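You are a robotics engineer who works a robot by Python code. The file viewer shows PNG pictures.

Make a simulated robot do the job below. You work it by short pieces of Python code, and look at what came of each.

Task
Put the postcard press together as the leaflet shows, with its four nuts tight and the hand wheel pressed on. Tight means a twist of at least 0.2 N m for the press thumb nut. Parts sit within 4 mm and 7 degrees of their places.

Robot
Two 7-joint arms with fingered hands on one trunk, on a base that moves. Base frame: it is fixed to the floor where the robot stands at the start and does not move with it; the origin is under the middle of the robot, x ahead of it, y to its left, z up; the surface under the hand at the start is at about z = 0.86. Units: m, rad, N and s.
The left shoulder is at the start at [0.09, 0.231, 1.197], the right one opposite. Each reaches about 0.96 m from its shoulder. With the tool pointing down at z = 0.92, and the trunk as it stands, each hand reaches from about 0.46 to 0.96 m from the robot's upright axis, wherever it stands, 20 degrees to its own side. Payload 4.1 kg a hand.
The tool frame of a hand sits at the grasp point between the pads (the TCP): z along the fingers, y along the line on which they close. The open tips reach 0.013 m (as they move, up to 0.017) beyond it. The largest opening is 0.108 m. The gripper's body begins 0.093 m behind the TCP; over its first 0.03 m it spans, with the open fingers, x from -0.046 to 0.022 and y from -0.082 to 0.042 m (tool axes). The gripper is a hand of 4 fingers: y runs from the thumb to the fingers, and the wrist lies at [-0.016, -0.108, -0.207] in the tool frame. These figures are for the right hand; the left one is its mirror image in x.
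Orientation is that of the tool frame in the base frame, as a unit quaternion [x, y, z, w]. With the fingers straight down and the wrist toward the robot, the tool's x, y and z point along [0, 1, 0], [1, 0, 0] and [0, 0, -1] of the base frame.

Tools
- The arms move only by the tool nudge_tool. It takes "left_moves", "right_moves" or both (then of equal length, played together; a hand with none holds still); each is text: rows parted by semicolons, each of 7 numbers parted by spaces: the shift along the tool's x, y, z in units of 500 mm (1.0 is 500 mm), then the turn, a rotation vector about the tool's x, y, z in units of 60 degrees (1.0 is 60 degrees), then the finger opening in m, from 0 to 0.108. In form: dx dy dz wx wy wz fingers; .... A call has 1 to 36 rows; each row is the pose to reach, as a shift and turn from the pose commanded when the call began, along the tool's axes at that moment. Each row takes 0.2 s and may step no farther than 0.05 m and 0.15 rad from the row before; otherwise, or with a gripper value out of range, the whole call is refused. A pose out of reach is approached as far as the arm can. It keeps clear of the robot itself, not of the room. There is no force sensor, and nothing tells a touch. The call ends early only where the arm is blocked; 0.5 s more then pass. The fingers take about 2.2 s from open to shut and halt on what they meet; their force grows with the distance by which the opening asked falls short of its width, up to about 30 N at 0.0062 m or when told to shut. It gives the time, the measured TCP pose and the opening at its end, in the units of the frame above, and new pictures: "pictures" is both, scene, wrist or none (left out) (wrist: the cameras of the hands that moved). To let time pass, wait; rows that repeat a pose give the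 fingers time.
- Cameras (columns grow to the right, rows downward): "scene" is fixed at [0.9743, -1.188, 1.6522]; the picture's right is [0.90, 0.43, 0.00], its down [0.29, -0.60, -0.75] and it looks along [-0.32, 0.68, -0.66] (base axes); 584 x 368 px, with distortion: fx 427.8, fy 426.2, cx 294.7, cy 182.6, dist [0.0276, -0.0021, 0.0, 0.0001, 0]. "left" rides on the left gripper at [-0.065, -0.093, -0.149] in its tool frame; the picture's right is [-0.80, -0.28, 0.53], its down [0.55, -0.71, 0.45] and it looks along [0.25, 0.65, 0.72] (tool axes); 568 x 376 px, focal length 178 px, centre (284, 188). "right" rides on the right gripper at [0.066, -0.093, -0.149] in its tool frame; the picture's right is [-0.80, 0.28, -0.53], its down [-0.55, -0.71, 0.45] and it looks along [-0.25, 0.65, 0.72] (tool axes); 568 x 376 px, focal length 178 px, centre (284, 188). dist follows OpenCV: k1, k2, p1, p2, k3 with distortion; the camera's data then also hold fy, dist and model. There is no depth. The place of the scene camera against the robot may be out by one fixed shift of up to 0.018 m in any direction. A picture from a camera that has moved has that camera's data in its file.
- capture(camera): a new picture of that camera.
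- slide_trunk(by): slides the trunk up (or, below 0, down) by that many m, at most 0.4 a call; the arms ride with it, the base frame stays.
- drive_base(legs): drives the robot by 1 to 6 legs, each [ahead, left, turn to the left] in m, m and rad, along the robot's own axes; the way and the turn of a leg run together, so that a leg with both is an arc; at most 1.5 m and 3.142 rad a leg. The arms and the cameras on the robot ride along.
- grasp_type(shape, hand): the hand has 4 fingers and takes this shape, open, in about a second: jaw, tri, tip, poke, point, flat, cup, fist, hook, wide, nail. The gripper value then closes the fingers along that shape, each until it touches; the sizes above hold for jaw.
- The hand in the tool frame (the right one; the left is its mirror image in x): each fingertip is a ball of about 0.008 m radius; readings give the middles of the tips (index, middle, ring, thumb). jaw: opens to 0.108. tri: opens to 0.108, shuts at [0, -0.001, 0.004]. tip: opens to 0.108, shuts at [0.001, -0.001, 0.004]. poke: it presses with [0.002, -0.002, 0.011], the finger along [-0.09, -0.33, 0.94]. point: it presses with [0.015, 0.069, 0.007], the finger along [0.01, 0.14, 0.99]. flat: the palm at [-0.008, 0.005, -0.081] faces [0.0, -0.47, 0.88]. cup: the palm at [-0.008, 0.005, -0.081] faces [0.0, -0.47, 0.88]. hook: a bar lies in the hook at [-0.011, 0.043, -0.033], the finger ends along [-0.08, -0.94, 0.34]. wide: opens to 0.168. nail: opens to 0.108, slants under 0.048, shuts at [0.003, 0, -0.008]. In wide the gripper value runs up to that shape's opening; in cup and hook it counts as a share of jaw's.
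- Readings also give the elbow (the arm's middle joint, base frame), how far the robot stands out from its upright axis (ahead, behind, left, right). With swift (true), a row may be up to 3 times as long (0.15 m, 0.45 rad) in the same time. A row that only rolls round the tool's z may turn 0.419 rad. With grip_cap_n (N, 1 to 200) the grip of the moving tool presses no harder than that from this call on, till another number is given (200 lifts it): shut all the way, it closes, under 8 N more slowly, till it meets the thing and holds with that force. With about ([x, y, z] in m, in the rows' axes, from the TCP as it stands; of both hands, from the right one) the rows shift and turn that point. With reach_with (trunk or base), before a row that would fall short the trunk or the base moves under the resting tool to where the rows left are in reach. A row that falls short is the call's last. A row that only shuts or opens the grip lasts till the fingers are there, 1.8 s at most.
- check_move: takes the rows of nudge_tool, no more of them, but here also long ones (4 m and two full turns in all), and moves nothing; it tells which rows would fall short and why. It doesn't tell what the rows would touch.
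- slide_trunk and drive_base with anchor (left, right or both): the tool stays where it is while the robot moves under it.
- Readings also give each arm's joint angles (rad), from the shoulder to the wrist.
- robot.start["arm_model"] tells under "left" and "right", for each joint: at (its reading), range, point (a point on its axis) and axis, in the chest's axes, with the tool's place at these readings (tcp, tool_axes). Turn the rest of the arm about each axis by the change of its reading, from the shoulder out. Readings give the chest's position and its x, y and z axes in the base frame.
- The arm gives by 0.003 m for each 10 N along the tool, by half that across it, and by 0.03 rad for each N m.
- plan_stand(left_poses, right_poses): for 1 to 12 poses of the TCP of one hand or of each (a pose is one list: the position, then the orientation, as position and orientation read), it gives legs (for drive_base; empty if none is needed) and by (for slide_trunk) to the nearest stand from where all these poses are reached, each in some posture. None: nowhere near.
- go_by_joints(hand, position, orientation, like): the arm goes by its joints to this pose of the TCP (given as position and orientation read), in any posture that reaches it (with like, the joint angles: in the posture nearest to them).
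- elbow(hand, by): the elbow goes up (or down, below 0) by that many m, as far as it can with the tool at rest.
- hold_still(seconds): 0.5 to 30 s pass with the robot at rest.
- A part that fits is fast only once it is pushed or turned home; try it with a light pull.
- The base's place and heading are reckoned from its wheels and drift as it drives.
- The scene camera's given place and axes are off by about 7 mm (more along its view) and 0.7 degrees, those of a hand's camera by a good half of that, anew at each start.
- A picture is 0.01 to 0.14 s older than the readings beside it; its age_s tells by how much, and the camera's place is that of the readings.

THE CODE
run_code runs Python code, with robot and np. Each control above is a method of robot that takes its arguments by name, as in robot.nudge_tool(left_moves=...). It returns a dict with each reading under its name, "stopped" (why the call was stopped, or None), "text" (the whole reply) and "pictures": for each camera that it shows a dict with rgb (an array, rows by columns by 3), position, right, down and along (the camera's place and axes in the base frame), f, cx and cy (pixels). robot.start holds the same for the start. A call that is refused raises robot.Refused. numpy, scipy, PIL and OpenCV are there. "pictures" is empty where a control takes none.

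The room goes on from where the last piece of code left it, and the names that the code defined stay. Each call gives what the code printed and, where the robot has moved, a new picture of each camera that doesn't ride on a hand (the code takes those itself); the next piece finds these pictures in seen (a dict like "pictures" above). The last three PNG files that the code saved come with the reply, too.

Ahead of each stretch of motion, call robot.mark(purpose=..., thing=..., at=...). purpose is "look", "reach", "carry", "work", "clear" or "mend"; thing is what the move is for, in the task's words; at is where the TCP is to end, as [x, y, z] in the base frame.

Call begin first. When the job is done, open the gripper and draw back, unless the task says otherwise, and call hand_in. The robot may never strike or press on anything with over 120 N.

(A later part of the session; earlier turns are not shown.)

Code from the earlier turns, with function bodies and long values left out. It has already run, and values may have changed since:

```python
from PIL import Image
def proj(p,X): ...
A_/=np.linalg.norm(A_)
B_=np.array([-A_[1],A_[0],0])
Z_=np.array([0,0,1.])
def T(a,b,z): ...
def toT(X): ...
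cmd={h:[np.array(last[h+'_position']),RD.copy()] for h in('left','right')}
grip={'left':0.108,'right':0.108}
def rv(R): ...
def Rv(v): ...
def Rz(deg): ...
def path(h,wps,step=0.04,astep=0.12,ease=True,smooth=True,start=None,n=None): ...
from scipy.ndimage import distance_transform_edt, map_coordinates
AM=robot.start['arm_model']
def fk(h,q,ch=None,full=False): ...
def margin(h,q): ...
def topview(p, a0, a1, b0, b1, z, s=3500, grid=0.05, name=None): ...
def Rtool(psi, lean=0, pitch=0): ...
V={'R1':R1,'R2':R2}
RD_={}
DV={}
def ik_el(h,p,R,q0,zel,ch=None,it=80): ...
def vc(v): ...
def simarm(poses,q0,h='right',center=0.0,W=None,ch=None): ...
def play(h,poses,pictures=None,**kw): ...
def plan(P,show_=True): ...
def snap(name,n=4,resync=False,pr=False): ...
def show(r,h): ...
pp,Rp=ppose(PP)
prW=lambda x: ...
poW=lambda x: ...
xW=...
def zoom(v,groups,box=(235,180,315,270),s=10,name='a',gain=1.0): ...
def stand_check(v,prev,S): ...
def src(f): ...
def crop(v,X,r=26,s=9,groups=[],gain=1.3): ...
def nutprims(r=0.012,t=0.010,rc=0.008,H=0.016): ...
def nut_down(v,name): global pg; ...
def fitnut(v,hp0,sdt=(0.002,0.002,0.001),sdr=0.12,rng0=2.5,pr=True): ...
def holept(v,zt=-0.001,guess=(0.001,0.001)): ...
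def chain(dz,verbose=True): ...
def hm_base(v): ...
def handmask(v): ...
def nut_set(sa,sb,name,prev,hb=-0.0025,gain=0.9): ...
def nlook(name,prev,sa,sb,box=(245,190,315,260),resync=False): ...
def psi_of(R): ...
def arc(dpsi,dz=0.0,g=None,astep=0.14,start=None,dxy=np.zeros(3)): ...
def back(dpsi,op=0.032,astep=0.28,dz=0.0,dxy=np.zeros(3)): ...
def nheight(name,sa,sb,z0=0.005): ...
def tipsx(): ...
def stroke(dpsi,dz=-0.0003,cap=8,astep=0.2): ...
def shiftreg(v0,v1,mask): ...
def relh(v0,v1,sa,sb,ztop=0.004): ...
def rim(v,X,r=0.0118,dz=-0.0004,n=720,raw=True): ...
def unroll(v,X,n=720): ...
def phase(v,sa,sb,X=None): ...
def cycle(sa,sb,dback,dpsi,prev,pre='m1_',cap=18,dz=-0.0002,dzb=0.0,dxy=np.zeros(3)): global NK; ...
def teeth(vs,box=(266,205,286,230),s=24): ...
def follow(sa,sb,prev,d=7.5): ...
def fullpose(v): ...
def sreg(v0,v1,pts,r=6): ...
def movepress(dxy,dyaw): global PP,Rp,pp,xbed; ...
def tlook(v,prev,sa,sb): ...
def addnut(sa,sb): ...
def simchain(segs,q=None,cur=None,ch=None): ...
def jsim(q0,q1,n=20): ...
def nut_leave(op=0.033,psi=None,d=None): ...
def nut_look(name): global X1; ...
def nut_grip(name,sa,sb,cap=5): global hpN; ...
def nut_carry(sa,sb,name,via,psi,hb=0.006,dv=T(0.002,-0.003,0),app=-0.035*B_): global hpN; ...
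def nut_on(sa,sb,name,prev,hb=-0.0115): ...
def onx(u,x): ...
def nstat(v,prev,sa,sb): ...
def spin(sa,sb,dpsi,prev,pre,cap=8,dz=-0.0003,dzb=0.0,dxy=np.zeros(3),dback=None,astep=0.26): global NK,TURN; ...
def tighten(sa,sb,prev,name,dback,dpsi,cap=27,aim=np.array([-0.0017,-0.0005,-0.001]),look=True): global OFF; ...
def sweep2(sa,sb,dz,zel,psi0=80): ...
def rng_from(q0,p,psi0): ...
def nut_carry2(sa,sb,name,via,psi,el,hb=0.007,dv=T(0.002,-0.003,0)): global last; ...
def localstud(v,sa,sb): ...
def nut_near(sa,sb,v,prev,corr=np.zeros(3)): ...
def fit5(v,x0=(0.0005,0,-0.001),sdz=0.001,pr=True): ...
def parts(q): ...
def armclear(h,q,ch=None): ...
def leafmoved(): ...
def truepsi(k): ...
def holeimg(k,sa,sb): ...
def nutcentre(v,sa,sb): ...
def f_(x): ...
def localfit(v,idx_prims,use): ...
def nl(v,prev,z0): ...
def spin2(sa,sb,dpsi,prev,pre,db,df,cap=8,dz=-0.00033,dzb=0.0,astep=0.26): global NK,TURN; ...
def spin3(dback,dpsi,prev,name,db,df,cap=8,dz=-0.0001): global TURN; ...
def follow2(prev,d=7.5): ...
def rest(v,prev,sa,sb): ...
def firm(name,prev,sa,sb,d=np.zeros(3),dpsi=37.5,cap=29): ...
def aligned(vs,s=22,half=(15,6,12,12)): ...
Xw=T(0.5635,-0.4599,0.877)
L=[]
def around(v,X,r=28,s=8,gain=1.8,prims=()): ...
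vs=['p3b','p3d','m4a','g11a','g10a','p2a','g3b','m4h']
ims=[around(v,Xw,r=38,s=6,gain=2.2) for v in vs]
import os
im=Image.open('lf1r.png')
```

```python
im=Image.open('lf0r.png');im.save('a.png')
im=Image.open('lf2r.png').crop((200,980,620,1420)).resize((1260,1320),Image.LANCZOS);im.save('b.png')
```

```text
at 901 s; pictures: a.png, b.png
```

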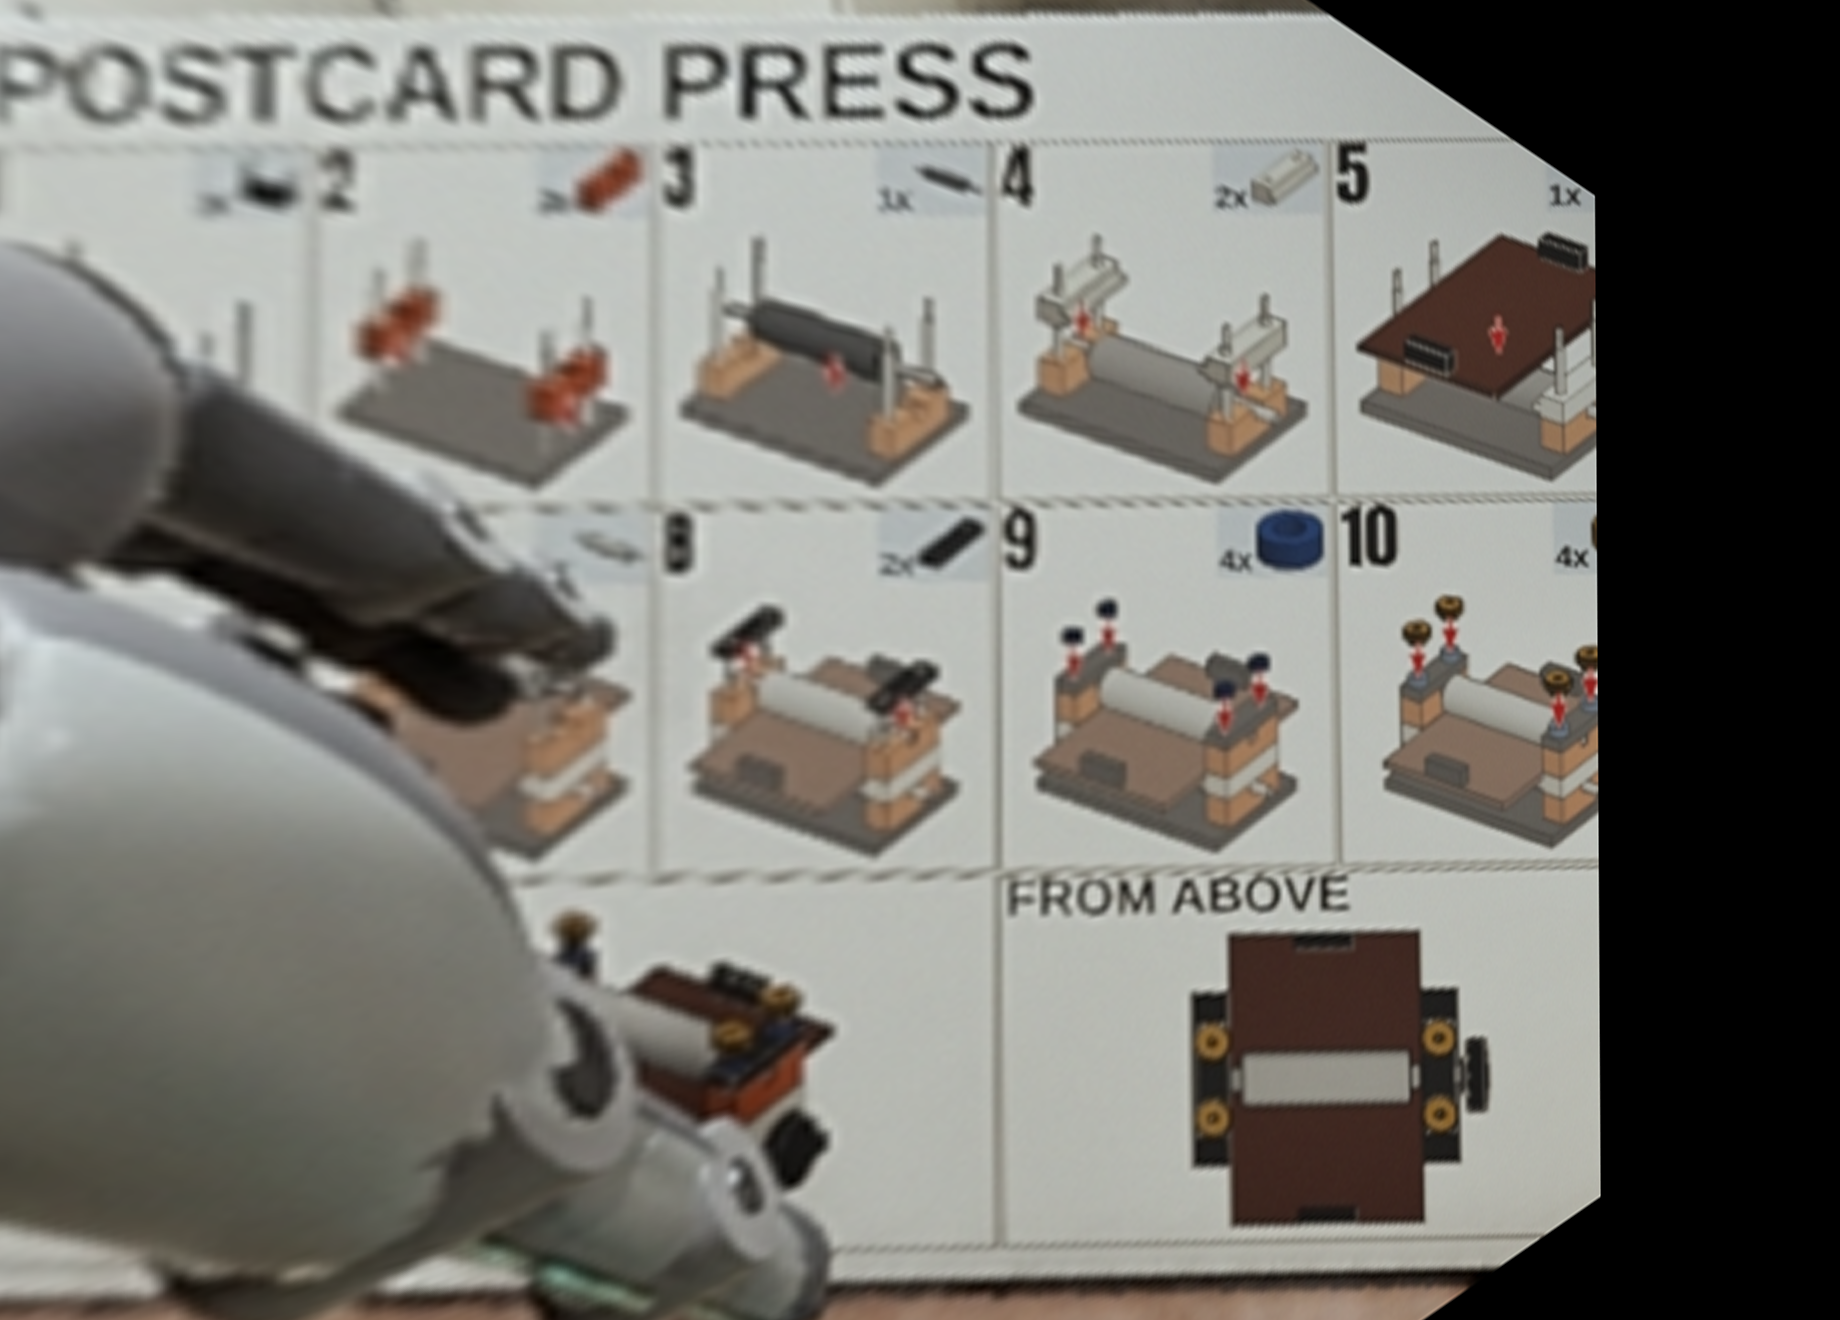

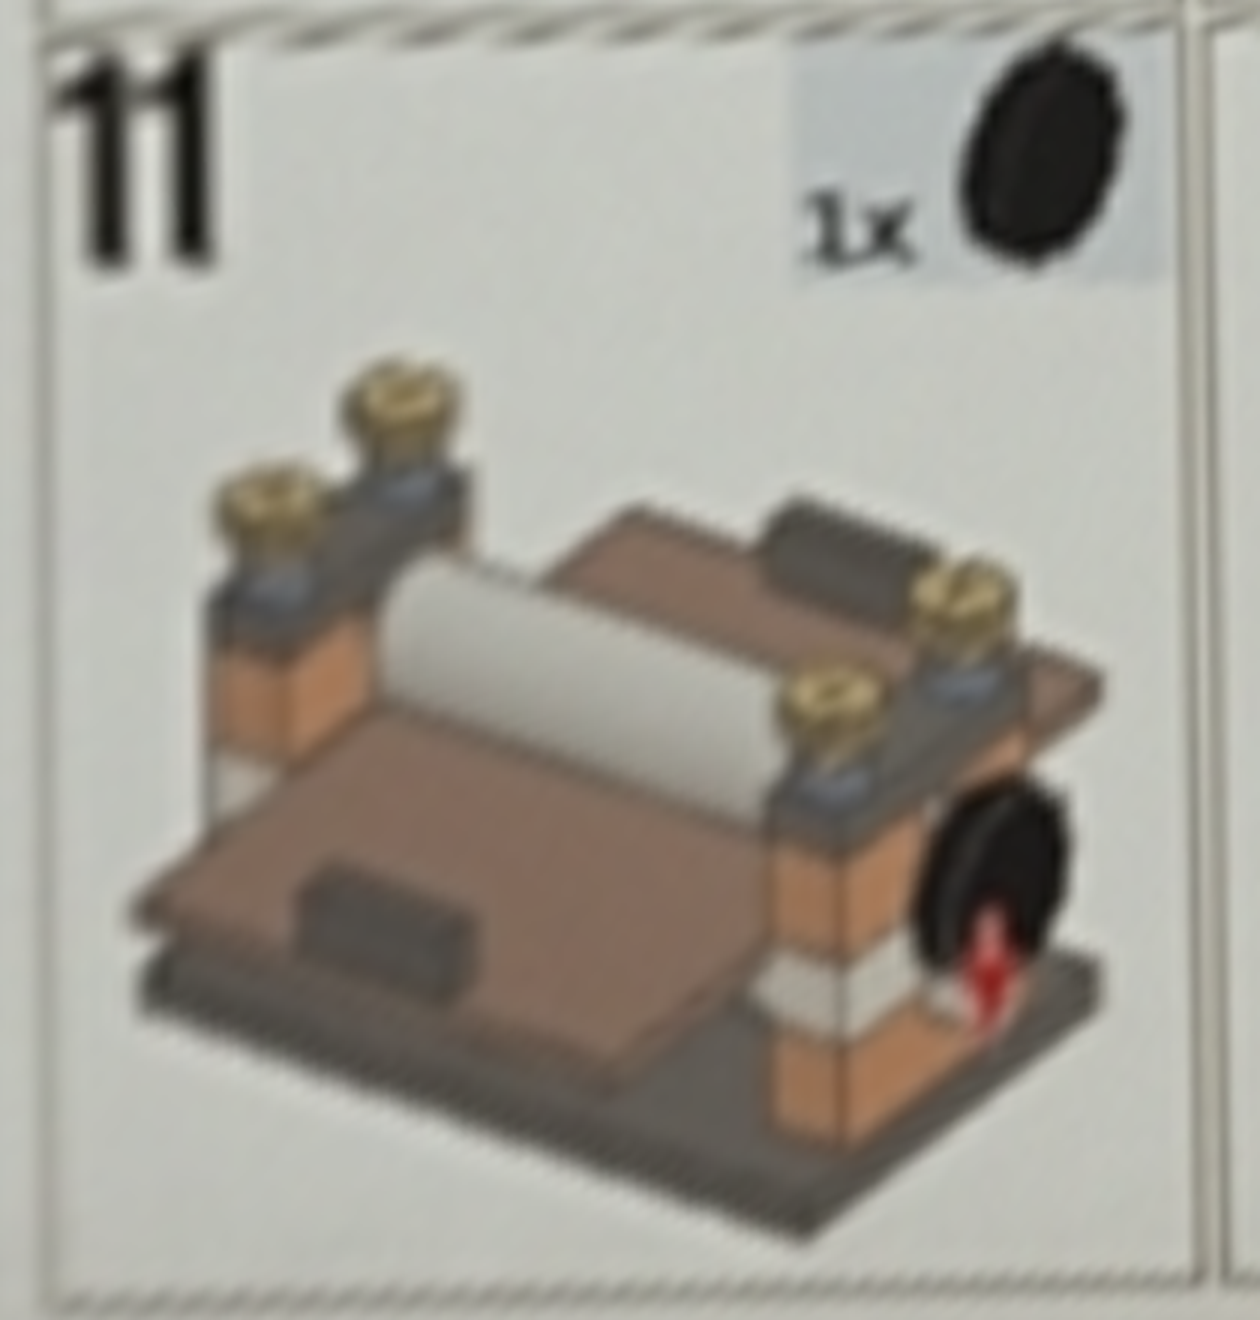

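```python
ks=list(V);i0=ks.index('p1h');i1=ks.index('m1a')
for v in ks[i0:i1]:
    if v in RD_:
        r=RD_[v][0];print(v,r['clock'],r['right_shape'],r['right_width'],(np.array(r['right_fingertips'])*1000).round(1).tolist())
im=Image.open('lf0r.png').crop((1380,980,1540,1170)).resize((1280,1520),Image.BICUBIC);im.save('b.png')
```

```text
p1h 266.2 nail 0.0279 [[0.8, 22.8, -6.9], [-10.2, -3.8, -51.4], [-26.3, -7.6, -60.1], [-0.4, -23.5, -8.6]]
p1a 267.6 nail 0.0298 [[0.8, 22.8, -6.9], [-10.2, -3.8, -51.4], [-26.3, -7.6, -60.1], [0.2, -23.7, -10.4]]
p1b 268.5 nail 0.0257 [[0.6, 22.7, -7.9], [-10.2, -3.8, -51.4], [-26.3, -7.6, -60.1], [0.5, -18.2, -9.5]]
p1c 269.8 nail 0.017 [[1.5, 20.2, -8.1], [-9.8, -4.5, -51.5], [-26.8, -7.9, -61.0], [1.3, -10.7, -9.2]]
p1d 270.9 nail 0.0147 [[1.5, 20.2, -8.1], [-8.0, -2.4, -57.6], [-27.1, -6.5, -66.5], [1.6, -10.2, -10.2]]
q1a 275.9 nail 0.0 [[3.7, 7.0, -8.0], [-8.5, -3.3, -61.6], [-27.1, -6.1, -69.1], [2.6, -4.6, -9.5]]
p1i 279.2 nail 0.028 [[2.4, 21.8, -7.4], [-9.7, -4.5, -51.2], [-26.8, -8.2, -60.1], [-0.1, -22.7, -8.8]]
p1j 280.4 nail 0.0284 [[2.1, 21.6, -7.4], [-9.7, -4.5, -51.2], [-26.8, -8.2, -60.1], [-0.1, -22.7, -8.8]]
p1k 281.4 nail 0.0282 [[1.1, 21.3, -8.0], [-9.7, -4.5, -51.2], [-26.8, -8.2, -60.1], [-0.1, -22.7, -8.8]]
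p1l 282.9 nail 0.0142 [[3.1, 15.0, -8.1], [-8.8, -3.9, -55.7], [-27.5, -7.3, -64.8], [1.2, -13.2, -8.9]]
p1m0 283.9 nail 0.0119 [[2.0, 15.7, -7.5], [-9.3, -2.7, -60.8], [-27.4, -5.9, -69.2], [1.2, -13.2, -8.9]]
p1m1 283.9 nail 0.0119 [[2.0, 15.7, -7.5], [-9.3, -2.7, -60.8], [-27.4, -5.9, -69.2], [1.2, -13.2, -8.9]]
p1m2 283.9 nail 0.0119 [[2.0, 15.7, -7.5], [-9.3, -2.7, -60.8], [-27.4, -5.9, -69.2], [1.2, -13.2, -8.9]]
p1m 283.9 nail 0.0119 [[2.0, 15.7, -7.5], [-9.3, -2.7, -60.8], [-27.4, -5.9, -69.2], [1.2, -13.2, -8.9]]
p1n 286.4 nail 0.0125 [[2.0, 13.6, -7.6], [-9.3, -2.7, -60.8], [-27.4, -5.9, -69.2], [1.1, -13.8, -8.2]]
p1o 288.3 nail 0.0 [[3.3, 7.5, -7.1], [-9.1, -4.0, -58.8], [-27.4, -7.5, -67.5], [3.5, -4.2, -8.2]]
p1p 292.8 tri 0.0271 [[9.3, 20.5, 3.7], [-10.5, 20.4, 3.5], [-26.5, -8.5, -61.3], [-0.8, -21.4, 3.4]]
p1q 294.0 tri 0.0286 [[9.3, 21.4, 4.1], [-10.1, 21.5, 2.9], [-27.0, -8.6, -60.4], [-0.6, -22.1, 3.3]]
p1r 295.5 tri 0.0067 [[10.8, 7.4, 3.7], [-9.0, 9.6, 2.7], [-26.9, -7.7, -62.0], [0.0, -16.0, 3.9]]
p1s 296.6 tri 0.0 [[9.4, 4.4, 4.5], [-8.8, 5.4, 4.4], [-27.1, -8.1, -61.2], [0.4, -9.5, 2.9]]
p1t 299.6 tri 0.0 [[9.4, 3.8, 3.8], [-9.6, 3.0, 2.7], [-26.6, -5.5, -67.6], [0.5, -7.0, 2.2]]
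p1u 305.1 nail 0.0275 [[2.1, 20.6, -8.8], [-10.0, -4.7, -52.3], [-26.8, -8.9, -60.1], [0.7, -22.2, -9.5]]
p1v 306.6 nail 0.0286 [[1.5, 22.6, -8.2], [-10.1, -4.1, -50.8], [-26.8, -8.9, -60.1], [0.7, -22.2, -9.5]]
p1w 307.9 nail 0.0162 [[2.2, 15.3, -8.0], [-8.7, -4.1, -54.4], [-27.0, -8.3, -61.8], [2.1, -15.4, -9.1]]
p1x 309.0 nail 0.0143 [[2.0, 14.5, -6.2], [-8.8, -4.0, -55.5], [-26.8, -6.6, -63.5], [2.1, -15.4, -9.1]]
p1y 313.0 nail 0.0149 [[2.0, 14.5, -6.2], [-9.2, -3.8, -54.0], [-26.8, -6.6, -63.5], [2.1, -15.4, -9.1]]
q1b 315.7 nail 0.0149 [[2.0, 14.5, -6.2], [-9.2, -3.8, -54.0], [-26.8, -6.6, -63.5], [2.1, -15.4, -9.1]]
q1c 316.5 nail 0.0149 [[2.0, 14.5, -6.2], [-9.2, -3.8, -54.0], [-26.8, -6.6, -63.5], [2.1, -15.4, -9.1]]
q1d 317.9 nail 0.0152 [[2.0, 14.5, -6.2], [-9.2, -3.8, -54.0], [-26.6, -8.5, -62.7], [2.1, -15.4, -9.1]]
q1e 318.6 nail 0.0152 [[2.0, 14.5, -6.2], [-9.2, -3.8, -54.0], [-26.6, -8.5, -62.7], [2.1, -15.4, -9.1]]
q1f 319.5 nail 0.0152 [[2.0, 14.5, -6.2], [-9.2, -3.8, -54.0], [-26.6, -8.5, -62.7], [2.1, -15.4, -9.1]]
q1g 320.9 nail 0.0266 [[1.1, 21.9, -7.5], [-8.7, -3.3, -51.4], [-26.6, -8.7, -60.0], [0.2, -21.8, -9.0]]
p3h 325.0 nail 0.0266 [[1.1, 21.9, -7.5], [-9.0, -5.2, -51.0], [-26.6, -8.7, -60.0], [0.2, -21.8, -9.0]]
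p3a 326.5 nail 0.0273 [[0.9, 21.9, -7.9], [-9.0, -5.2, -51.0], [-26.6, -8.7, -60.0], [0.2, -21.8, -9.0]]
p3b 327.8 nail 0.0146 [[2.1, 14.6, -8.5], [-8.7, -4.1, -54.8], [-26.5, -6.7, -63.1], [1.6, -13.6, -8.9]]
p3c 328.7 nail 0.0129 [[2.5, 15.8, -8.0], [-8.7, -4.1, -54.8], [-26.5, -6.7, -63.1], [1.6, -13.6, -8.9]]
p3d 331.2 nail 0.0139 [[2.5, 15.8, -8.0], [-9.3, -3.9, -54.2], [-26.5, -6.7, -63.1], [1.6, -13.6, -8.9]]
q3a 336.5 nail 0.0138 [[2.5, 15.8, -8.0], [-9.3, -3.9, -54.2], [-26.5, -6.7, -63.1], [1.6, -13.6, -8.9]]
q3b 337.3 nail 0.0138 [[2.5, 15.8, -8.0], [-9.3, -3.9, -54.2], [-26.5, -6.7, -63.1], [1.6, -13.6, -8.9]]
q3c 338.3 nail 0.0138 [[2.5, 15.8, -8.0], [-9.3, -3.9, -54.2], [-26.5, -6.7, -63.1], [1.6, -13.6, -8.9]]
q3d 340.9 nail 0.0262 [[0.6, 21.2, -7.4], [-9.1, -3.4, -50.7], [-27.6, -7.7, -60.6], [0.1, -21.7, -7.3]]
p2h 345.7 nail 0.0263 [[1.3, 21.0, -5.8], [-9.1, -3.4, -50.7], [-27.6, -7.7, -60.6], [0.1, -21.7, -7.3]]
p2a 346.9 nail 0.0269 [[2.7, 20.8, -8.4], [-9.1, -3.4, -50.7], [-27.6, -7.7, -60.6], [0.1, -21.7, -7.3]]
p2b 347.6 nail 0.0128 [[1.6, 17.0, -7.1], [-9.1, -3.4, -50.7], [-27.6, -7.7, -60.6], [1.2, -14.0, -6.9]]
p2c 348.7 nail 0.0024 [[3.1, 11.4, -7.1], [-9.7, -5.3, -51.3], [-27.6, -7.7, -60.6], [2.1, -7.2, -8.2]]
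p2d 350.4 nail 0.0264 [[2.1, 19.7, -8.2], [-9.7, -5.3, -51.3], [-27.6, -7.7, -60.6], [0.3, -22.3, -8.9]]
p2e 352.5 nail 0.0 [[1.9, 8.5, -8.2], [-10.3, -4.3, -52.2], [-27.6, -7.7, -60.6], [2.9, -5.5, -9.3]]
p2f 352.5 nail 0.0 [[1.9, 8.5, -8.2], [-10.3, -4.3, -52.2], [-27.6, -7.7, -60.6], [2.9, -5.5, -9.3]]
p2g 358.3 tip 0.0258 [[0.6, 19.1, 3.4], [-8.4, -3.9, -51.5], [-27.1, -8.2, -61.4], [-1.3, -21.3, 2.8]]
p2i 359.7 tip 0.0277 [[-0.2, 20.6, 3.7], [-8.8, -4.1, -50.7], [-26.7, -7.9, -59.7], [-0.7, -22.3, 2.6]]
p2j 360.3 tip 0.0252 [[0.6, 18.6, 4.5], [-8.8, -4.1, -50.7], [-26.7, -7.9, -59.7], [-1.0, -22.2, 3.9]]
p2k 361.5 tip 0.0079 [[-0.1, 14.5, 4.7], [-8.8, -4.1, -50.7], [-26.7, -7.9, -59.7], [0.9, -13.9, 4.7]]
p2l 362.5 tip 0.0099 [[-0.1, 14.5, 4.7], [-8.3, -3.9, -54.8], [-27.5, -7.1, -64.0], [0.9, -13.9, 4.7]]
p2m 365.5 tip 0.0099 [[-0.1, 14.5, 4.7], [-8.3, -3.9, -54.8], [-27.5, -7.1, -64.0], [0.9, -13.9, 4.7]]
q2a 370.9 tip 0.0107 [[0.4, 14.5, 5.2], [-8.3, -3.9, -54.8], [-27.5, -7.1, -64.0], [0.4, -14.8, 3.6]]
q2b 372.1 tip 0.0107 [[0.4, 14.5, 5.2], [-8.3, -3.9, -54.8], [-27.5, -7.1, -64.0], [0.4, -14.8, 3.6]]
q2c 373.6 tip 0.0116 [[0.5, 13.5, 4.4], [-8.3, -3.9, -54.8], [-27.5, -7.1, -64.0], [0.2, -12.8, 2.9]]
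q2d 374.8 tip 0.0116 [[0.5, 13.5, 4.4], [-8.3, -3.9, -54.8], [-27.5, -7.1, -64.0], [0.2, -12.8, 2.9]]
q2e 376.3 tip 0.0283 [[0.0, 20.0, 4.9], [-9.0, -4.5, -51.9], [-27.4, -8.2, -59.3], [-0.8, -22.7, 2.8]]
r1 383.8 nail 0.0261 [[1.6, 20.9, -6.5], [-9.3, -4.3, -51.6], [-27.4, -8.2, -59.3], [-0.2, -21.7, -9.1]]
r1a 385.7 nail 0.0229 [[1.5, 18.0, -8.2], [-9.3, -4.3, -51.6], [-27.4, -8.2, -59.3], [0.2, -18.7, -8.3]]
r1b 386.4 nail 0.0149 [[2.0, 16.7, -7.9], [-9.3, -4.3, -51.6], [-27.4, -8.2, -59.3], [0.7, -14.0, -9.0]]
r1c 387.4 nail 0.0142 [[2.1, 15.1, -6.7], [-9.5, -3.8, -54.8], [-26.6, -6.9, -62.7], [0.7, -14.0, -9.0]]
r1d 390.1 nail 0.015 [[1.8, 16.2, -7.5], [-9.5, -3.8, -54.8], [-26.6, -6.9, -62.7], [0.7, -14.0, -9.0]]
q4a 395.4 nail 0.015 [[1.8, 16.2, -7.5], [-9.5, -3.8, -54.8], [-26.6, -6.9, -62.7], [0.7, -14.0, -9.0]]
q4b 396.3 nail 0.015 [[1.8, 16.2, -7.5], [-9.5, -3.8, -54.8], [-26.6, -6.9, -62.7], [0.7, -14.0, -9.0]]
q4c 397.8 nail 0.015 [[1.8, 16.2, -7.5], [-9.5, -3.8, -54.8], [-26.6, -6.9, -62.7], [0.7, -14.0, -9.0]]
q4d 400.5 nail 0.0277 [[1.0, 22.3, -8.1], [-9.1, -4.3, -50.8], [-27.4, -8.1, -60.5], [0.3, -22.1, -8.4]]
n4h 408.4 tri 0.0335 [[9.0, 23.0, 3.9], [-10.3, 23.9, 4.4], [-27.4, -8.1, -60.5], [-2.7, -24.8, 2.9]]
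n4a 409.8 tri 0.0335 [[9.0, 23.0, 3.9], [-10.3, 23.9, 4.4], [-27.4, -8.1, -60.5], [-2.7, -24.8, 2.9]]
n4b 410.9 tri 0.0174 [[10.2, 16.7, 3.9], [-10.0, 14.7, 4.1], [-27.4, -8.1, -60.5], [-0.6, -20.0, 2.5]]
n4c 411.9 tri 0.0171 [[9.7, 16.0, 5.1], [-10.3, 13.8, 4.2], [-27.3, -5.6, -68.0], [-1.2, -19.6, 3.4]]
at 901 s; pictures: b.png
```

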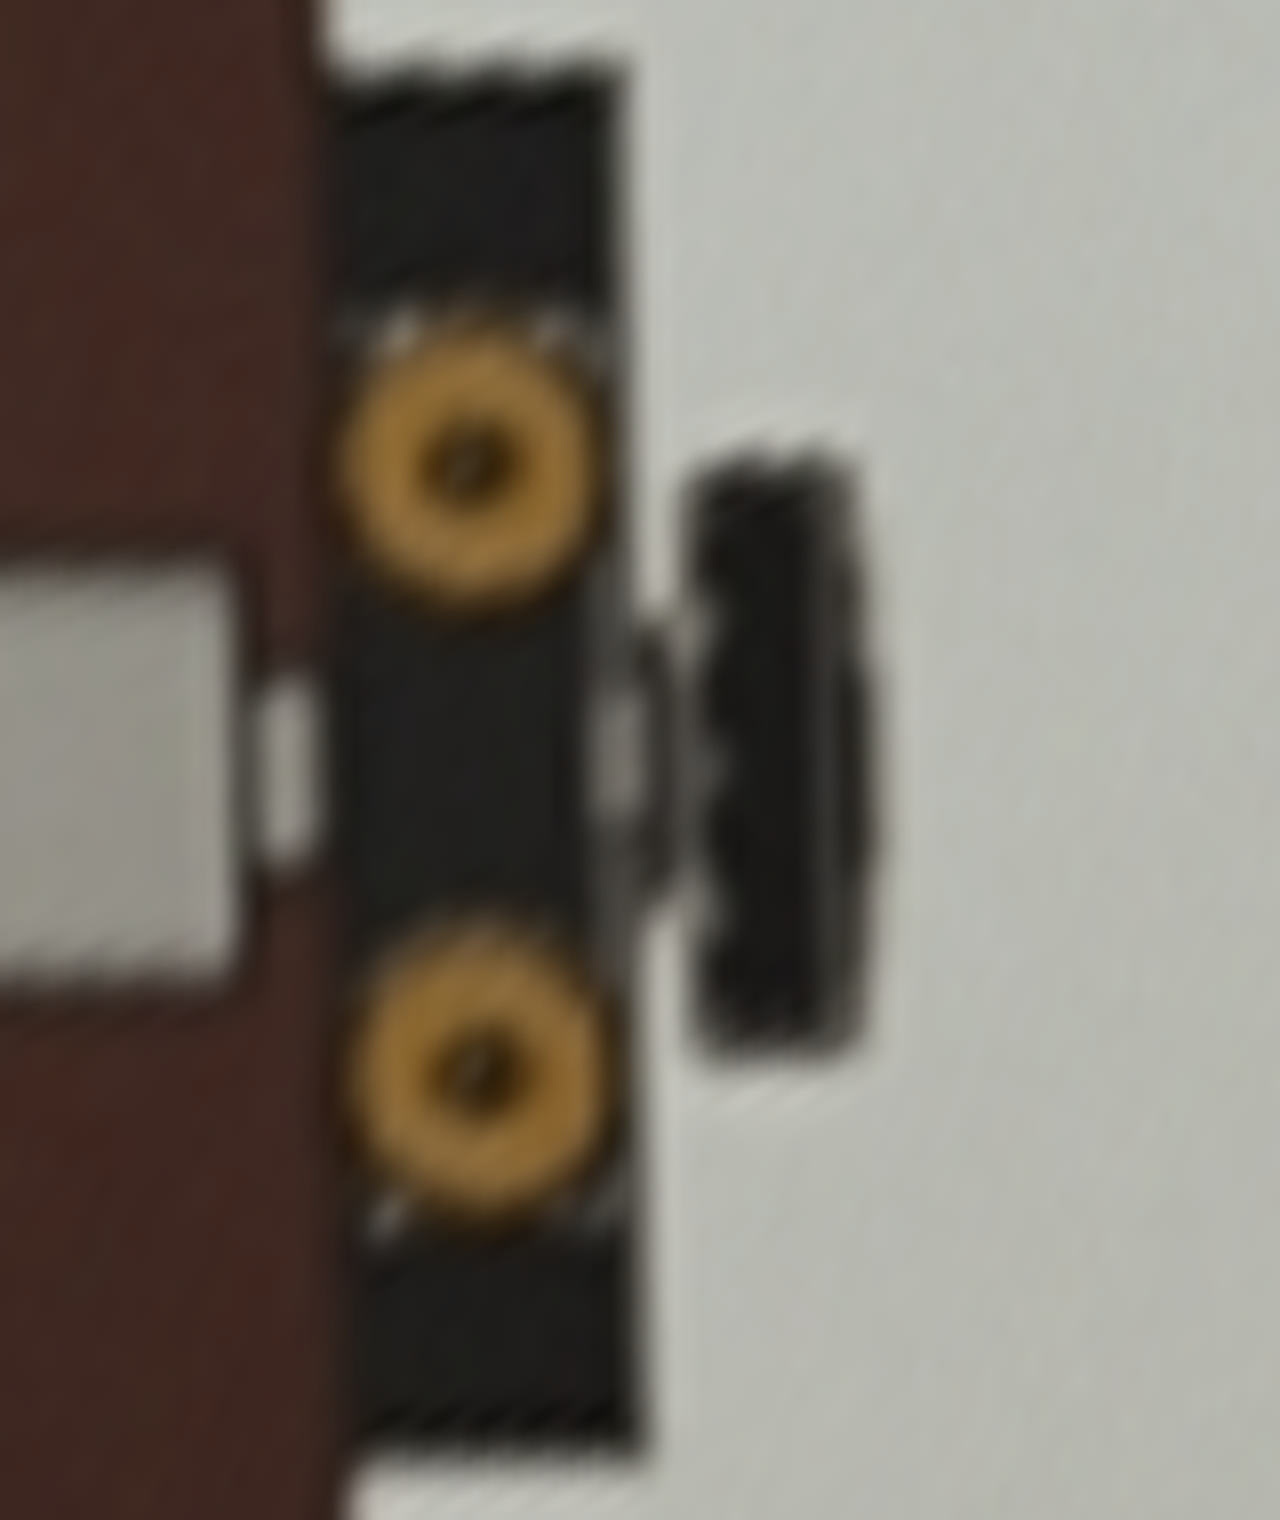

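```python
def Rmat(psi,th):
    t=np.radians(th);return Rz(psi)@np.c_[np.cos(t)*B_-np.sin(t)*Z_,A_,-np.sin(t)*B_-np.cos(t)*Z_]
def Rprs(phi,th):
    t=np.radians(th);a,b=Rp[:,0],Rp[:,1];return Rv(np.radians(phi)*b)@np.c_[np.sin(t)*b+np.cos(t)*Z_,a,np.cos(t)*b-np.sin(t)*Z_]
print(np.linalg.det(Rmat(0,40)),np.linalg.det(Rprs(0,40)),toT(Rprs(20,40)@[0,-1,0]))
rng=np.random.default_rng(0);lim=np.array(AM['right']['range'])
def sols(p,R,zel,n=6):
    out=[]
    for k in range(n):
        g=np.array([rng.uniform(-1,1.3),rng.uniform(0.3,1.2),rng.uniform(-1.3,1.2),rng.uniform(1,2),rng.uniform(-1.5,2),rng.uniform(-1.6,1),rng.uniform(-2,2)])
        q,e=ik_el('right',p,R,g,zel,it=60)
        if e<1e-3 and not any(np.abs(q-o).max()<0.1 for o in out): out.append(q)
    return out
pW=T(0.5635,-0.4599,0.876)
for psi in (-60,-40,-20,0,20,45):
    for zel in (1.06,1.14):
        for q in sols(pW,Rmat(psi,40),zel): print('mat',psi,zel,q.round(2),'m',margin('right',q).min().round(2),toT(fk('right',q,None,True)[2][3]).round(2))
pA=pp+Rp@[0,-0.118,0.021]
for phi in (-20,0,20):
    for zel in (1.08,1.16,1.24):
        for q in sols(pA,Rprs(phi,40),zel): print('prs',phi,zel,q.round(2),'m',margin('right',q).min().round(2),toT(fk('right',q,None,True)[2][3]).round(2),'wrist',toT(fk('right',q,None,True)[2][5]).round(3),'leaf',round(armclear('right',q),3))
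```

```text
0.9999999999999999 1.0 [-0.9396  0.0107  0.342 ]
mat -60 1.06 [ 0.83  0.13  2.04  1.64 -1.49 -0.78 -0.01] m 0.53 [0.5  0.01 1.06]
mat -60 1.14 [-0.54  0.95  0.36  1.77 -2.86  2.   -2.  ] m 0.01 [ 0.34 -0.47  1.14]
mat -60 1.14 [-0.56  0.98  0.01  1.9   0.39 -2.    1.56] m 0.01 [ 0.33 -0.47  1.14]
mat -40 1.06 [ 0.85  0.06  2.05  1.83 -0.99 -0.66 -0.68] m 0.47 [0.49 0.03 1.06]
mat -40 1.06 [-0.57  0.63  0.21  1.96 -0.15 -1.81  0.97] m 0.2 [ 0.25 -0.42  1.06]
mat -40 1.14 [-0.67  0.91  0.01  2.    0.11 -1.81  1.31] m 0.2 [ 0.29 -0.48  1.14]
mat -40 1.14 [ 1.06  0.26  2.31  1.84 -0.86 -0.45 -1.09] m 0.26 [0.56 0.02 1.14]
mat -20 1.06 [-0.68  0.52  0.25  2.04 -0.28 -1.48  0.71] m 0.47 [ 0.18 -0.42  1.06]
mat -20 1.06 [ 0.85  0.07  2.1   2.04 -0.37 -0.83 -1.45] m 0.47 [0.49 0.03 1.06]
mat -20 1.14 [-0.79  0.81  0.06  2.06 -0.14 -1.53  1.06] m 0.36 [ 0.23 -0.48  1.14]
mat 0 1.06 [-0.77  0.37  0.35  2.08 -0.29 -1.09  0.39] m 0.38 [ 0.12 -0.4   1.06]
mat 0 1.14 [-0.91  0.67  0.15  2.07 -0.3  -1.14  0.79] m 0.25 [ 0.16 -0.47  1.14]
mat 20 1.06 [-0.8   0.24  0.87  2.01 -2.62  0.75  2.5 ] m 0.24 [ 0.09 -0.38  1.06]
mat 20 1.06 [-0.82  0.25  0.48  2.11 -0.03 -0.76 -0.11] m 0.33 [ 0.08 -0.37  1.06]
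mat 20 1.14 [-0.98  0.53  0.27  2.05 -0.28 -0.7   0.44] m 0.17 [ 0.11 -0.45  1.14]
mat 45 1.06 [-0.83  0.2   0.73  2.14  0.8  -0.71 -1.08] m 0.32 [ 0.07 -0.36  1.06]
mat 45 1.14 [-1.02  0.43  0.45  2.08  0.49 -0.4  -0.58] m 0.13 [ 0.07 -0.44  1.14]
prs -20 1.08 [ 0.1   0.92 -0.62  1.47 -1.14 -0.35  3.  ] m 0.0 [ 0.48 -0.33  1.08] wrist [ 0.644 -0.066  0.969] leaf 0.131
prs -20 1.16 [ 0.37  1.14 -1.14  1.49 -1.1  -0.62 -2.96] m 0.04 [ 0.55 -0.32  1.16] wrist [ 0.644 -0.066  0.969] leaf 0.131
prs -20 1.16 [ 1.22 -0.14  2.21  1.73  0.27 -1.5  -1.08] m 0.26 [0.47 0.15 1.16] wrist [ 0.644 -0.066  0.969] leaf -0.008
prs -20 1.24 [ 0.79  1.22 -1.55  1.81  2.48  0.9  -0.05] m 0.38 [ 0.61 -0.27  1.24] wrist [ 0.644 -0.066  0.969] leaf 0.131
prs 0 1.08 [ 0.1   0.91 -0.56  1.67  0.01 -0.41  2.08] m 0.84 [ 0.48 -0.33  1.08] wrist [ 0.679 -0.066  1.013] leaf 0.145
prs 0 1.08 [ 0.92 -0.27  1.59  1.73  0.16 -1.42 -0.34] m 0.14 [0.41 0.13 1.08] wrist [ 0.679 -0.066  1.013] leaf 0.001
prs 0 1.16 [ 0.31  1.15 -0.98  1.57 -0.57 -0.33  2.98] m 0.02 [ 0.54 -0.33  1.16] wrist [ 0.679 -0.066  1.013] leaf 0.145
prs 0 1.16 [ 1.21 -0.14  2.03  1.68 -0.03 -1.45 -0.67] m 0.26 [0.47 0.15 1.16] wrist [ 0.679 -0.066  1.013] leaf -0.017
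prs 0 1.16 [ 0.28  1.13 -0.62  1.59 -2.69  0.33 -1.25] m 0.17 [ 0.54 -0.33  1.16] wrist [ 0.679 -0.066  1.013] leaf 0.145
prs 0 1.24 [ 1.41  0.08  2.41  1.62 -0.25 -1.41 -1.01] m 0.15 [0.53 0.14 1.24] wrist [ 0.679 -0.066  1.013] leaf 0.016
prs 20 1.08 [ 0.15  0.89 -0.4   1.72  0.78 -0.69  1.59] m 0.79 [ 0.49 -0.31  1.08] wrist [ 0.727 -0.067  1.043] leaf 0.176
prs 20 1.08 [ 0.17  0.87 -0.2   1.38 -1.92  0.69 -2.16] m 0.84 [ 0.5  -0.31  1.08] wrist [ 0.727 -0.067  1.043] leaf 0.176
prs 20 1.16 [ 0.31  1.14 -0.83  1.71  0.61 -0.41  2.04] m 0.81 [ 0.54 -0.33  1.16] wrist [ 0.727 -0.067  1.043] leaf 0.176
prs 20 1.16 [ 0.33  1.12 -0.67  1.37 -1.69  0.4  -2.02] m 0.98 [ 0.55 -0.32  1.16] wrist [ 0.727 -0.067  1.043] leaf 0.176
prs 20 1.24 [ 1.4   0.1   2.3   1.47 -0.55 -1.37 -0.59] m 0.27 [0.54 0.13 1.24] wrist [ 0.727 -0.067  1.043] leaf 0.025
at 901 s; pictures: none, as the robot has not moved
```

```python
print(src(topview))
def tv(v,X,half=0.04,s=5500,gain=2.0):
    c=vc(v);n=int(2*half*s);g=(np.arange(n)+0.5)/s-half
    aa,bb=np.meshgrid(-g,-g,indexing='ij');P=X+aa.reshape(-1,1)*A_+bb.reshape(-1,1)*B_
    u=proj(c,P);im=V[v]['rgb'].astype(np.float32)
    out=np.stack([map_coordinates(im[...,k],[u[:,1],u[:,0]],order=3,mode='nearest').reshape(n,n) for k in range(3)],-1)
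    out=(255*(out.clip(0,255)/255)**(1/gain)).astype(np.uint8);out[n//2,::4]=(0,255,255);out[::4,n//2]=(0,255,255)
    th=np.linspace(0,2*np.pi,90);out[(n/2+0.025*s*np.sin(th)).astype(int),(n/2+0.025*s*np.cos(th)).astype(int)]=(255,255,0)
    return out
vs=['p3b','p3h','m4a','g9b','g10a','p2a','g3b','g4b']
ims=[tv(v,T(0.5635,-0.4599,0.8806)) for v in vs]
Image.fromarray(np.vstack([np.hstack(ims[:4]),np.hstack(ims[4:])])).save('a.png')
for v in vs: print(v,toT(vc(v)['position']-T(0.5635,-0.4599,0.8806)).round(3),toT(DV.get(v,np.zeros(3)))*1000)
```

```text
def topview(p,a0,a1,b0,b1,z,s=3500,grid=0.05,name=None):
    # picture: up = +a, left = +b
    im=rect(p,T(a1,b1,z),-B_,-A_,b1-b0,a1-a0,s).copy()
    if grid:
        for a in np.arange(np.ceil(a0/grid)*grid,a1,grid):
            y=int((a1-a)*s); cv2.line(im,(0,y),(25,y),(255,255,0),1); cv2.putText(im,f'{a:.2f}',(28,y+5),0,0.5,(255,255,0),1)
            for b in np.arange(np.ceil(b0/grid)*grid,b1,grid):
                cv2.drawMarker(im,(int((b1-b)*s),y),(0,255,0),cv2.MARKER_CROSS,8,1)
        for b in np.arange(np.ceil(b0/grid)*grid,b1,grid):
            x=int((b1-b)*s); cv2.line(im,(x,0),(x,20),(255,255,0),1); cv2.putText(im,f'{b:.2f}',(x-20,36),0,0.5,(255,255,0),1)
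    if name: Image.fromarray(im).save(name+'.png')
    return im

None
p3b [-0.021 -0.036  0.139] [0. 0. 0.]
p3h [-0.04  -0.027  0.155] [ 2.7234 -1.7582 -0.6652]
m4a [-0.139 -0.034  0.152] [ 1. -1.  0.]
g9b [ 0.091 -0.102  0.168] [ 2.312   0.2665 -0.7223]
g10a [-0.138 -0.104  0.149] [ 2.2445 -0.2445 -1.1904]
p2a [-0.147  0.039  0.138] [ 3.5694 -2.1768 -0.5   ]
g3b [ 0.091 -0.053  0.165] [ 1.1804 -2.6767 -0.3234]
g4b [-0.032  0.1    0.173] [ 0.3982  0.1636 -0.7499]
at 901 s; pictures: a.png
```

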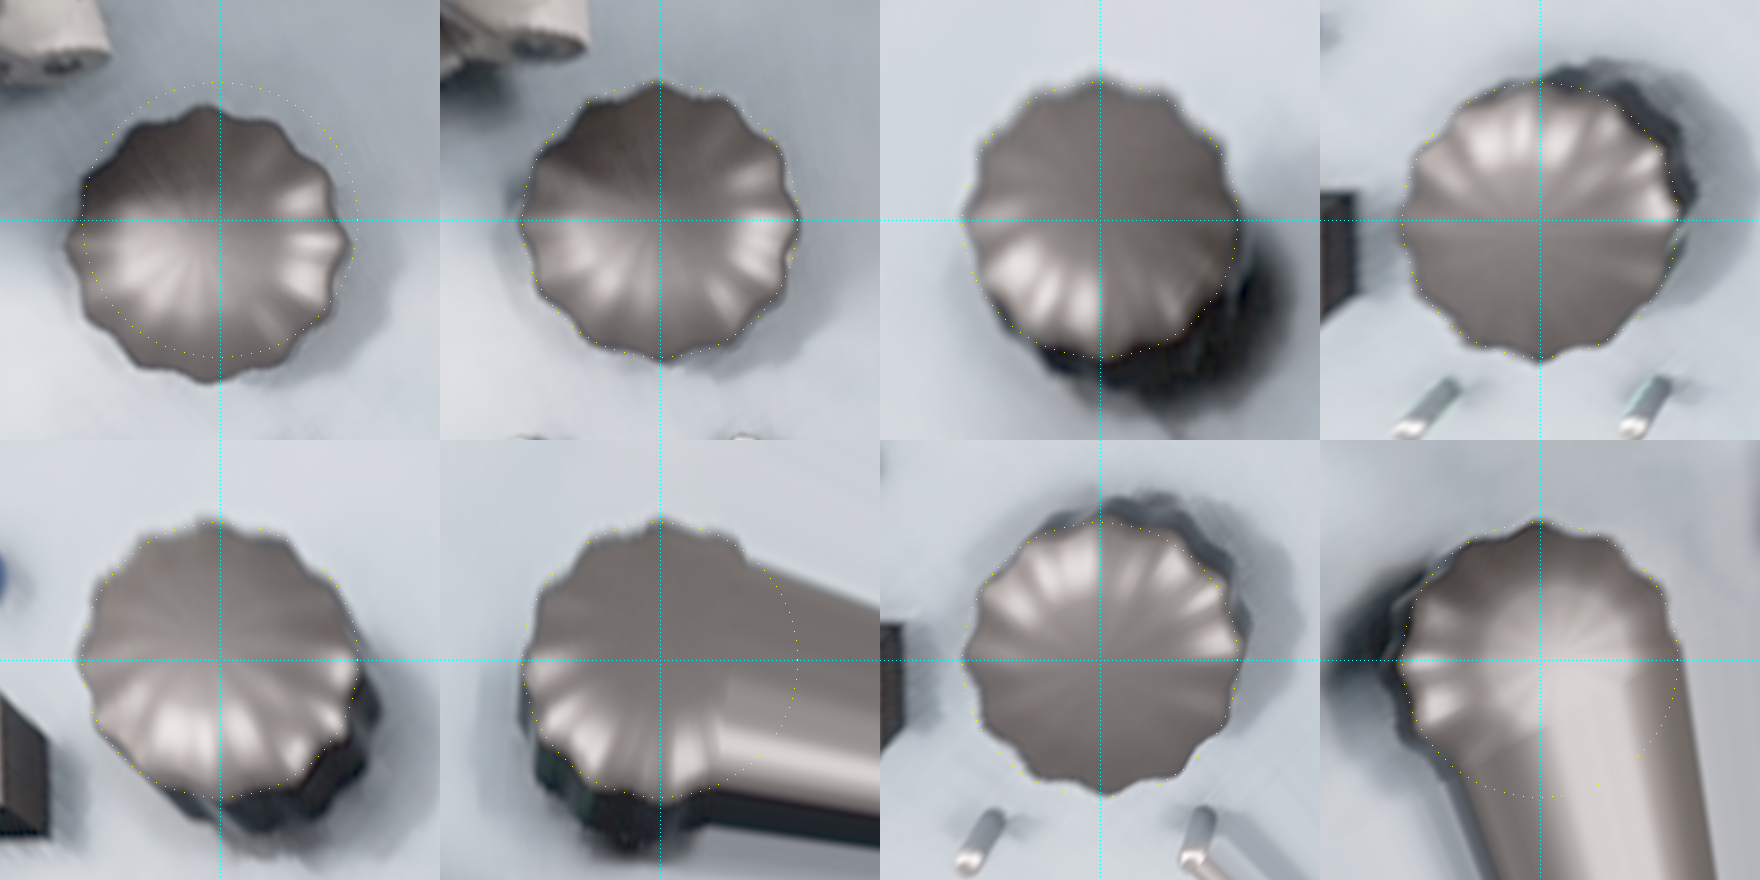

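```python
TH=32
p0,R0_=cmd['right']
for psi in (-45,-15):
  Rg=Rmat(psi,TH)
  for zel in (1.12,1.16,1.2):
    qh,e=ik_el('right',pW+0.11*Z_,Rg,np.array([-0.67,0.91,0.01,2.,0.11,-1.81,1.31]),zel)
    Q=simarm([(pW+z*Z_,Rg) for z in (0.09,0.07,0.05,0.03,0.015,0)],qh)
    print(psi,zel,qh.round(2),round(e,4),'down',Q[-1].round(2),np.min([margin('right',q) for q in Q]).round(2))
    q,cur=simchain([('carry',[(pW+0.05*Z_,Rg),(T(0.70,-0.25,1.0),Rv(0.5*rv(Rprs(20,TH)@Rg.T))@Rg),(pA-0.08*B_+0.03*Z_,Rprs(20,TH)),(pA,Rprs(20,TH))])],q=Q[-1],cur=(pW,Rg))
Rg=Rmat(-45,TH)
for pe,ps in ((T(0.79,0.10,1.07),-20),(T(0.76,0.0,1.07),-20),(T(0.73,-0.05,1.07),-25)):
    P=path('right',[(p0+0.035*Z_,R0_,0.033),(p0+0.072*Z_-0.05*B_,R0_,0.033),(pe,Rtool(ps),0.033)]);Q=plan(P)
    qh,e=ik_el('right',pW+0.11*Z_,Rg,np.array([-0.67,0.91,0.01,2.,0.11,-1.81,1.31]),1.17)
    Qj=np.linspace(Q[-1],qh,21);Ps=np.array([toT(fk('right',q)[0]) for q in Qj]);print(Ps[::2].round(3).tolist());print('leaf',min(armclear('right',q) for q in Qj).round(3))
```

```text
-45 1.12 [-0.68  0.79  0.41  2.23  0.16 -2.    1.08] 0.0 down [-0.64  0.71  0.21  2.    0.01 -1.78  1.18] 0.05
   carry 20 err 0.0 minmargin 0.09 j6 leaf 0.188 q [ 0.17  0.23  0.35  1.7   0.69 -1.16  0.92] j2max 0.74 elb [ 0.39 -0.15  0.96] dq 0.09
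-45 1.16 [-0.76  0.89  0.38  2.24  0.26 -1.96  1.23] 0.0 down [-0.69  0.82  0.14  2.02  0.11 -1.77  1.32] 0.08
   carry 20 err 0.0 minmargin 0.15 j6 leaf 0.188 q [ 0.13  0.33  0.23  1.7   0.74 -1.07  1.02] j2max 0.85 elb [ 0.4  -0.19  0.97] dq 0.09
-45 1.2 [-0.84  0.99  0.35  2.26  0.35 -1.91  1.36] 0.0 down [-0.73  0.93  0.07  2.04  0.2  -1.74  1.45] 0.12
   carry 20 err 0.0 minmargin 0.19 j6 leaf 0.188 q [ 0.1   0.43  0.12  1.71  0.77 -0.98  1.12] j2max 0.96 elb [ 0.41 -0.22  0.98] dq 0.09
-15 1.12 [-0.83  0.62  0.49  2.34  0.05 -1.54  0.64] 0.0 down [-0.77  0.51  0.32  2.09 -0.16 -1.31  0.7 ] 0.22
   carry 19 err 0.0 minmargin 0.23 j4 leaf 0.187 q [ 0.18  0.22  0.36  1.7   0.69 -1.17  0.9 ] j2max 0.68 elb [ 0.39 -0.15  0.96] dq 0.14
-15 1.16 [-0.92  0.72  0.44  2.34  0.07 -1.51  0.78] 0.0 down [-0.82  0.62  0.24  2.09 -0.14 -1.31  0.84] 0.21
   carry 19 err 0.0 minmargin 0.22 j4 leaf 0.188 q [ 0.13  0.32  0.24  1.7   0.73 -1.08  1.01] j2max 0.79 elb [ 0.4  -0.18  0.97] dq 0.15
-15 1.2 [-1.    0.82  0.4   2.34  0.1  -1.47  0.92] 0.0 down [-0.87  0.73  0.17  2.09 -0.11 -1.31  0.98] 0.18
   carry 19 err 0.0 minmargin 0.22 j4 leaf 0.188 q [ 0.1   0.42  0.13  1.71  0.77 -0.99  1.11] j2max 0.9 elb [ 0.41 -0.22  0.98] dq 0.15
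rows 8 err 0.0 end q [ 1.18  1.23 -1.37  2.    0.9  -1.62  2.11] min margin [1.66 1.05 1.12 0.51 1.93 0.36 0.89] j6 -1.65 -1.55 j2max 1.23 elbow end [ 0.64 -0.21  1.33] min elbow z 1.271 leaf 0.062
[[0.79, 0.1, 1.07], [0.769, 0.091, 1.034], [0.75, 0.072, 1.002], [0.735, 0.042, 0.975], [0.722, -0.0, 0.952], [0.708, -0.054, 0.933], [0.693, -0.121, 0.921], [0.672, -0.198, 0.916], [0.644, -0.283, 0.923], [0.608, -0.373, 0.946], [0.563, -0.46, 0.986]]
leaf 0.063
rows 11 err 0.0 end q [ 1.07  1.49 -1.37  2.24  0.85 -1.54  2.14] min margin [1.66 1.05 1.12 0.27 1.93 0.35 0.85] j6 -1.66 -1.54 j2max 1.49 elbow end [ 0.6  -0.31  1.36] min elbow z 1.271 leaf 0.062
[[0.76, 0.0, 1.07], [0.747, 0.005, 1.046], [0.734, 0.001, 1.023], [0.723, -0.013, 1.001], [0.714, -0.04, 0.982], [0.704, -0.08, 0.965], [0.692, -0.134, 0.951], [0.675, -0.202, 0.943], [0.65, -0.282, 0.943], [0.613, -0.37, 0.956], [0.563, -0.46, 0.986]]
leaf 0.067
rows 12 err 0.0 end q [ 1.01  1.61 -1.37  2.37  0.85 -1.56  2.25] min margin [1.66 0.95 1.12 0.14 1.93 0.32 0.75] j6 -1.69 -1.55 j2max 1.61 elbow end [ 0.58 -0.34  1.38] min elbow z 1.271 leaf 0.062
[[0.73, -0.05, 1.07], [0.723, -0.038, 1.05], [0.715, -0.035, 1.031], [0.708, -0.041, 1.012], [0.701, -0.06, 0.994], [0.695, -0.093, 0.978], [0.686, -0.141, 0.964], [0.672, -0.205, 0.954], [0.649, -0.282, 0.952], [0.613, -0.369, 0.961], [0.563, -0.46, 0.986]]
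leaf 0.078
at 901 s; pictures: none, as the robot has not moved
```

```python
p0,R0_=cmd['right'];pe=T(0.74,-0.03,1.07)
robot.mark(purpose='clear',thing='press thumb nut',at=pe.tolist())
P=[(p0+0.012*Z_,R0_,0.033)]+path('right',[(p0+0.036*Z_,R0_,0.033),(p0+0.072*Z_-0.05*B_,R0_,0.05),(pe,Rtool(-23),0.09)],start=(p0+0.012*Z_,R0_));Q=plan(P)
play('right',P,grip_cap_n=8)
snap('w0',6)
robot.mark(purpose='reach',thing='hand wheel',at=pW.tolist())
last=robot.grasp_type(shape='tip',hand='right');grip['right']=0.108;show(last,'right');print(last['right_fingertips'])
q0=np.array(last['right_joint angles'])
Rh=Rmat(-32,TH);ph=pW+0.11*Z_
qh,e=ik_el('right',ph,Rh,np.array([-0.67,0.91,0.01,2.,0.11,-1.81,1.31]),1.19);print(qh.round(2),e)
Qj=np.linspace(q0,qh,21);Ps=np.array([toT(fk('right',q)[0]) for q in Qj]);print(Ps[::2].round(3).tolist());print('leaf',min(armclear('right',q) for q in Qj).round(3))
print(leafmoved())
zoom('w0',[],gain=1.2,s=3,box=(0,0,568,376))
```

```text
rows 12 err 0.0 end q [ 1.03  1.57 -1.37  2.33  0.85 -1.56  2.21] min margin [1.66 1.   1.11 0.18 1.93 0.33 0.79] j6 -1.67 -1.54 j2max 1.57 elbow end [ 0.59 -0.33  1.37] min elbow z 1.267 leaf 0.057
right t 904.4 T [ 0.7365 -0.0313  1.0712] w 0.0921 elbow [ 0.59 -0.33  1.37] q [ 1.    1.56 -1.33  2.35  0.84 -1.58  2.23]  
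right t 905.3 T [ 0.7363 -0.0312  1.0712] w 0.104 elbow [ 0.59 -0.33  1.37] q [ 1.    1.56 -1.33  2.35  0.84 -1.58  2.23]  
[[-0.0002, 0.0604, 0.0042], [-0.0098, -0.004, -0.0456], [-0.0282, -0.0079, -0.0598], [-0.0068, -0.0613, 0.0023]]
[-0.88  0.9   0.35  2.3   0.19 -1.76  1.14] 4.747738011208824e-16
[[0.733, -0.033, 1.074], [0.72, -0.022, 1.049], [0.708, -0.019, 1.025], [0.697, -0.027, 1.003], [0.688, -0.048, 0.983], [0.68, -0.082, 0.966], [0.671, -0.132, 0.952], [0.659, -0.197, 0.943], [0.638, -0.276, 0.942], [0.607, -0.366, 0.955], [0.564, -0.46, 0.986]]
leaf 0.067
   leaflet px [array([0.52, 0.19]), array([ 0.21, -0.01]), array([-0.01,  0.02])]
0.02
at 905 s; pictures: scene, a.png
```

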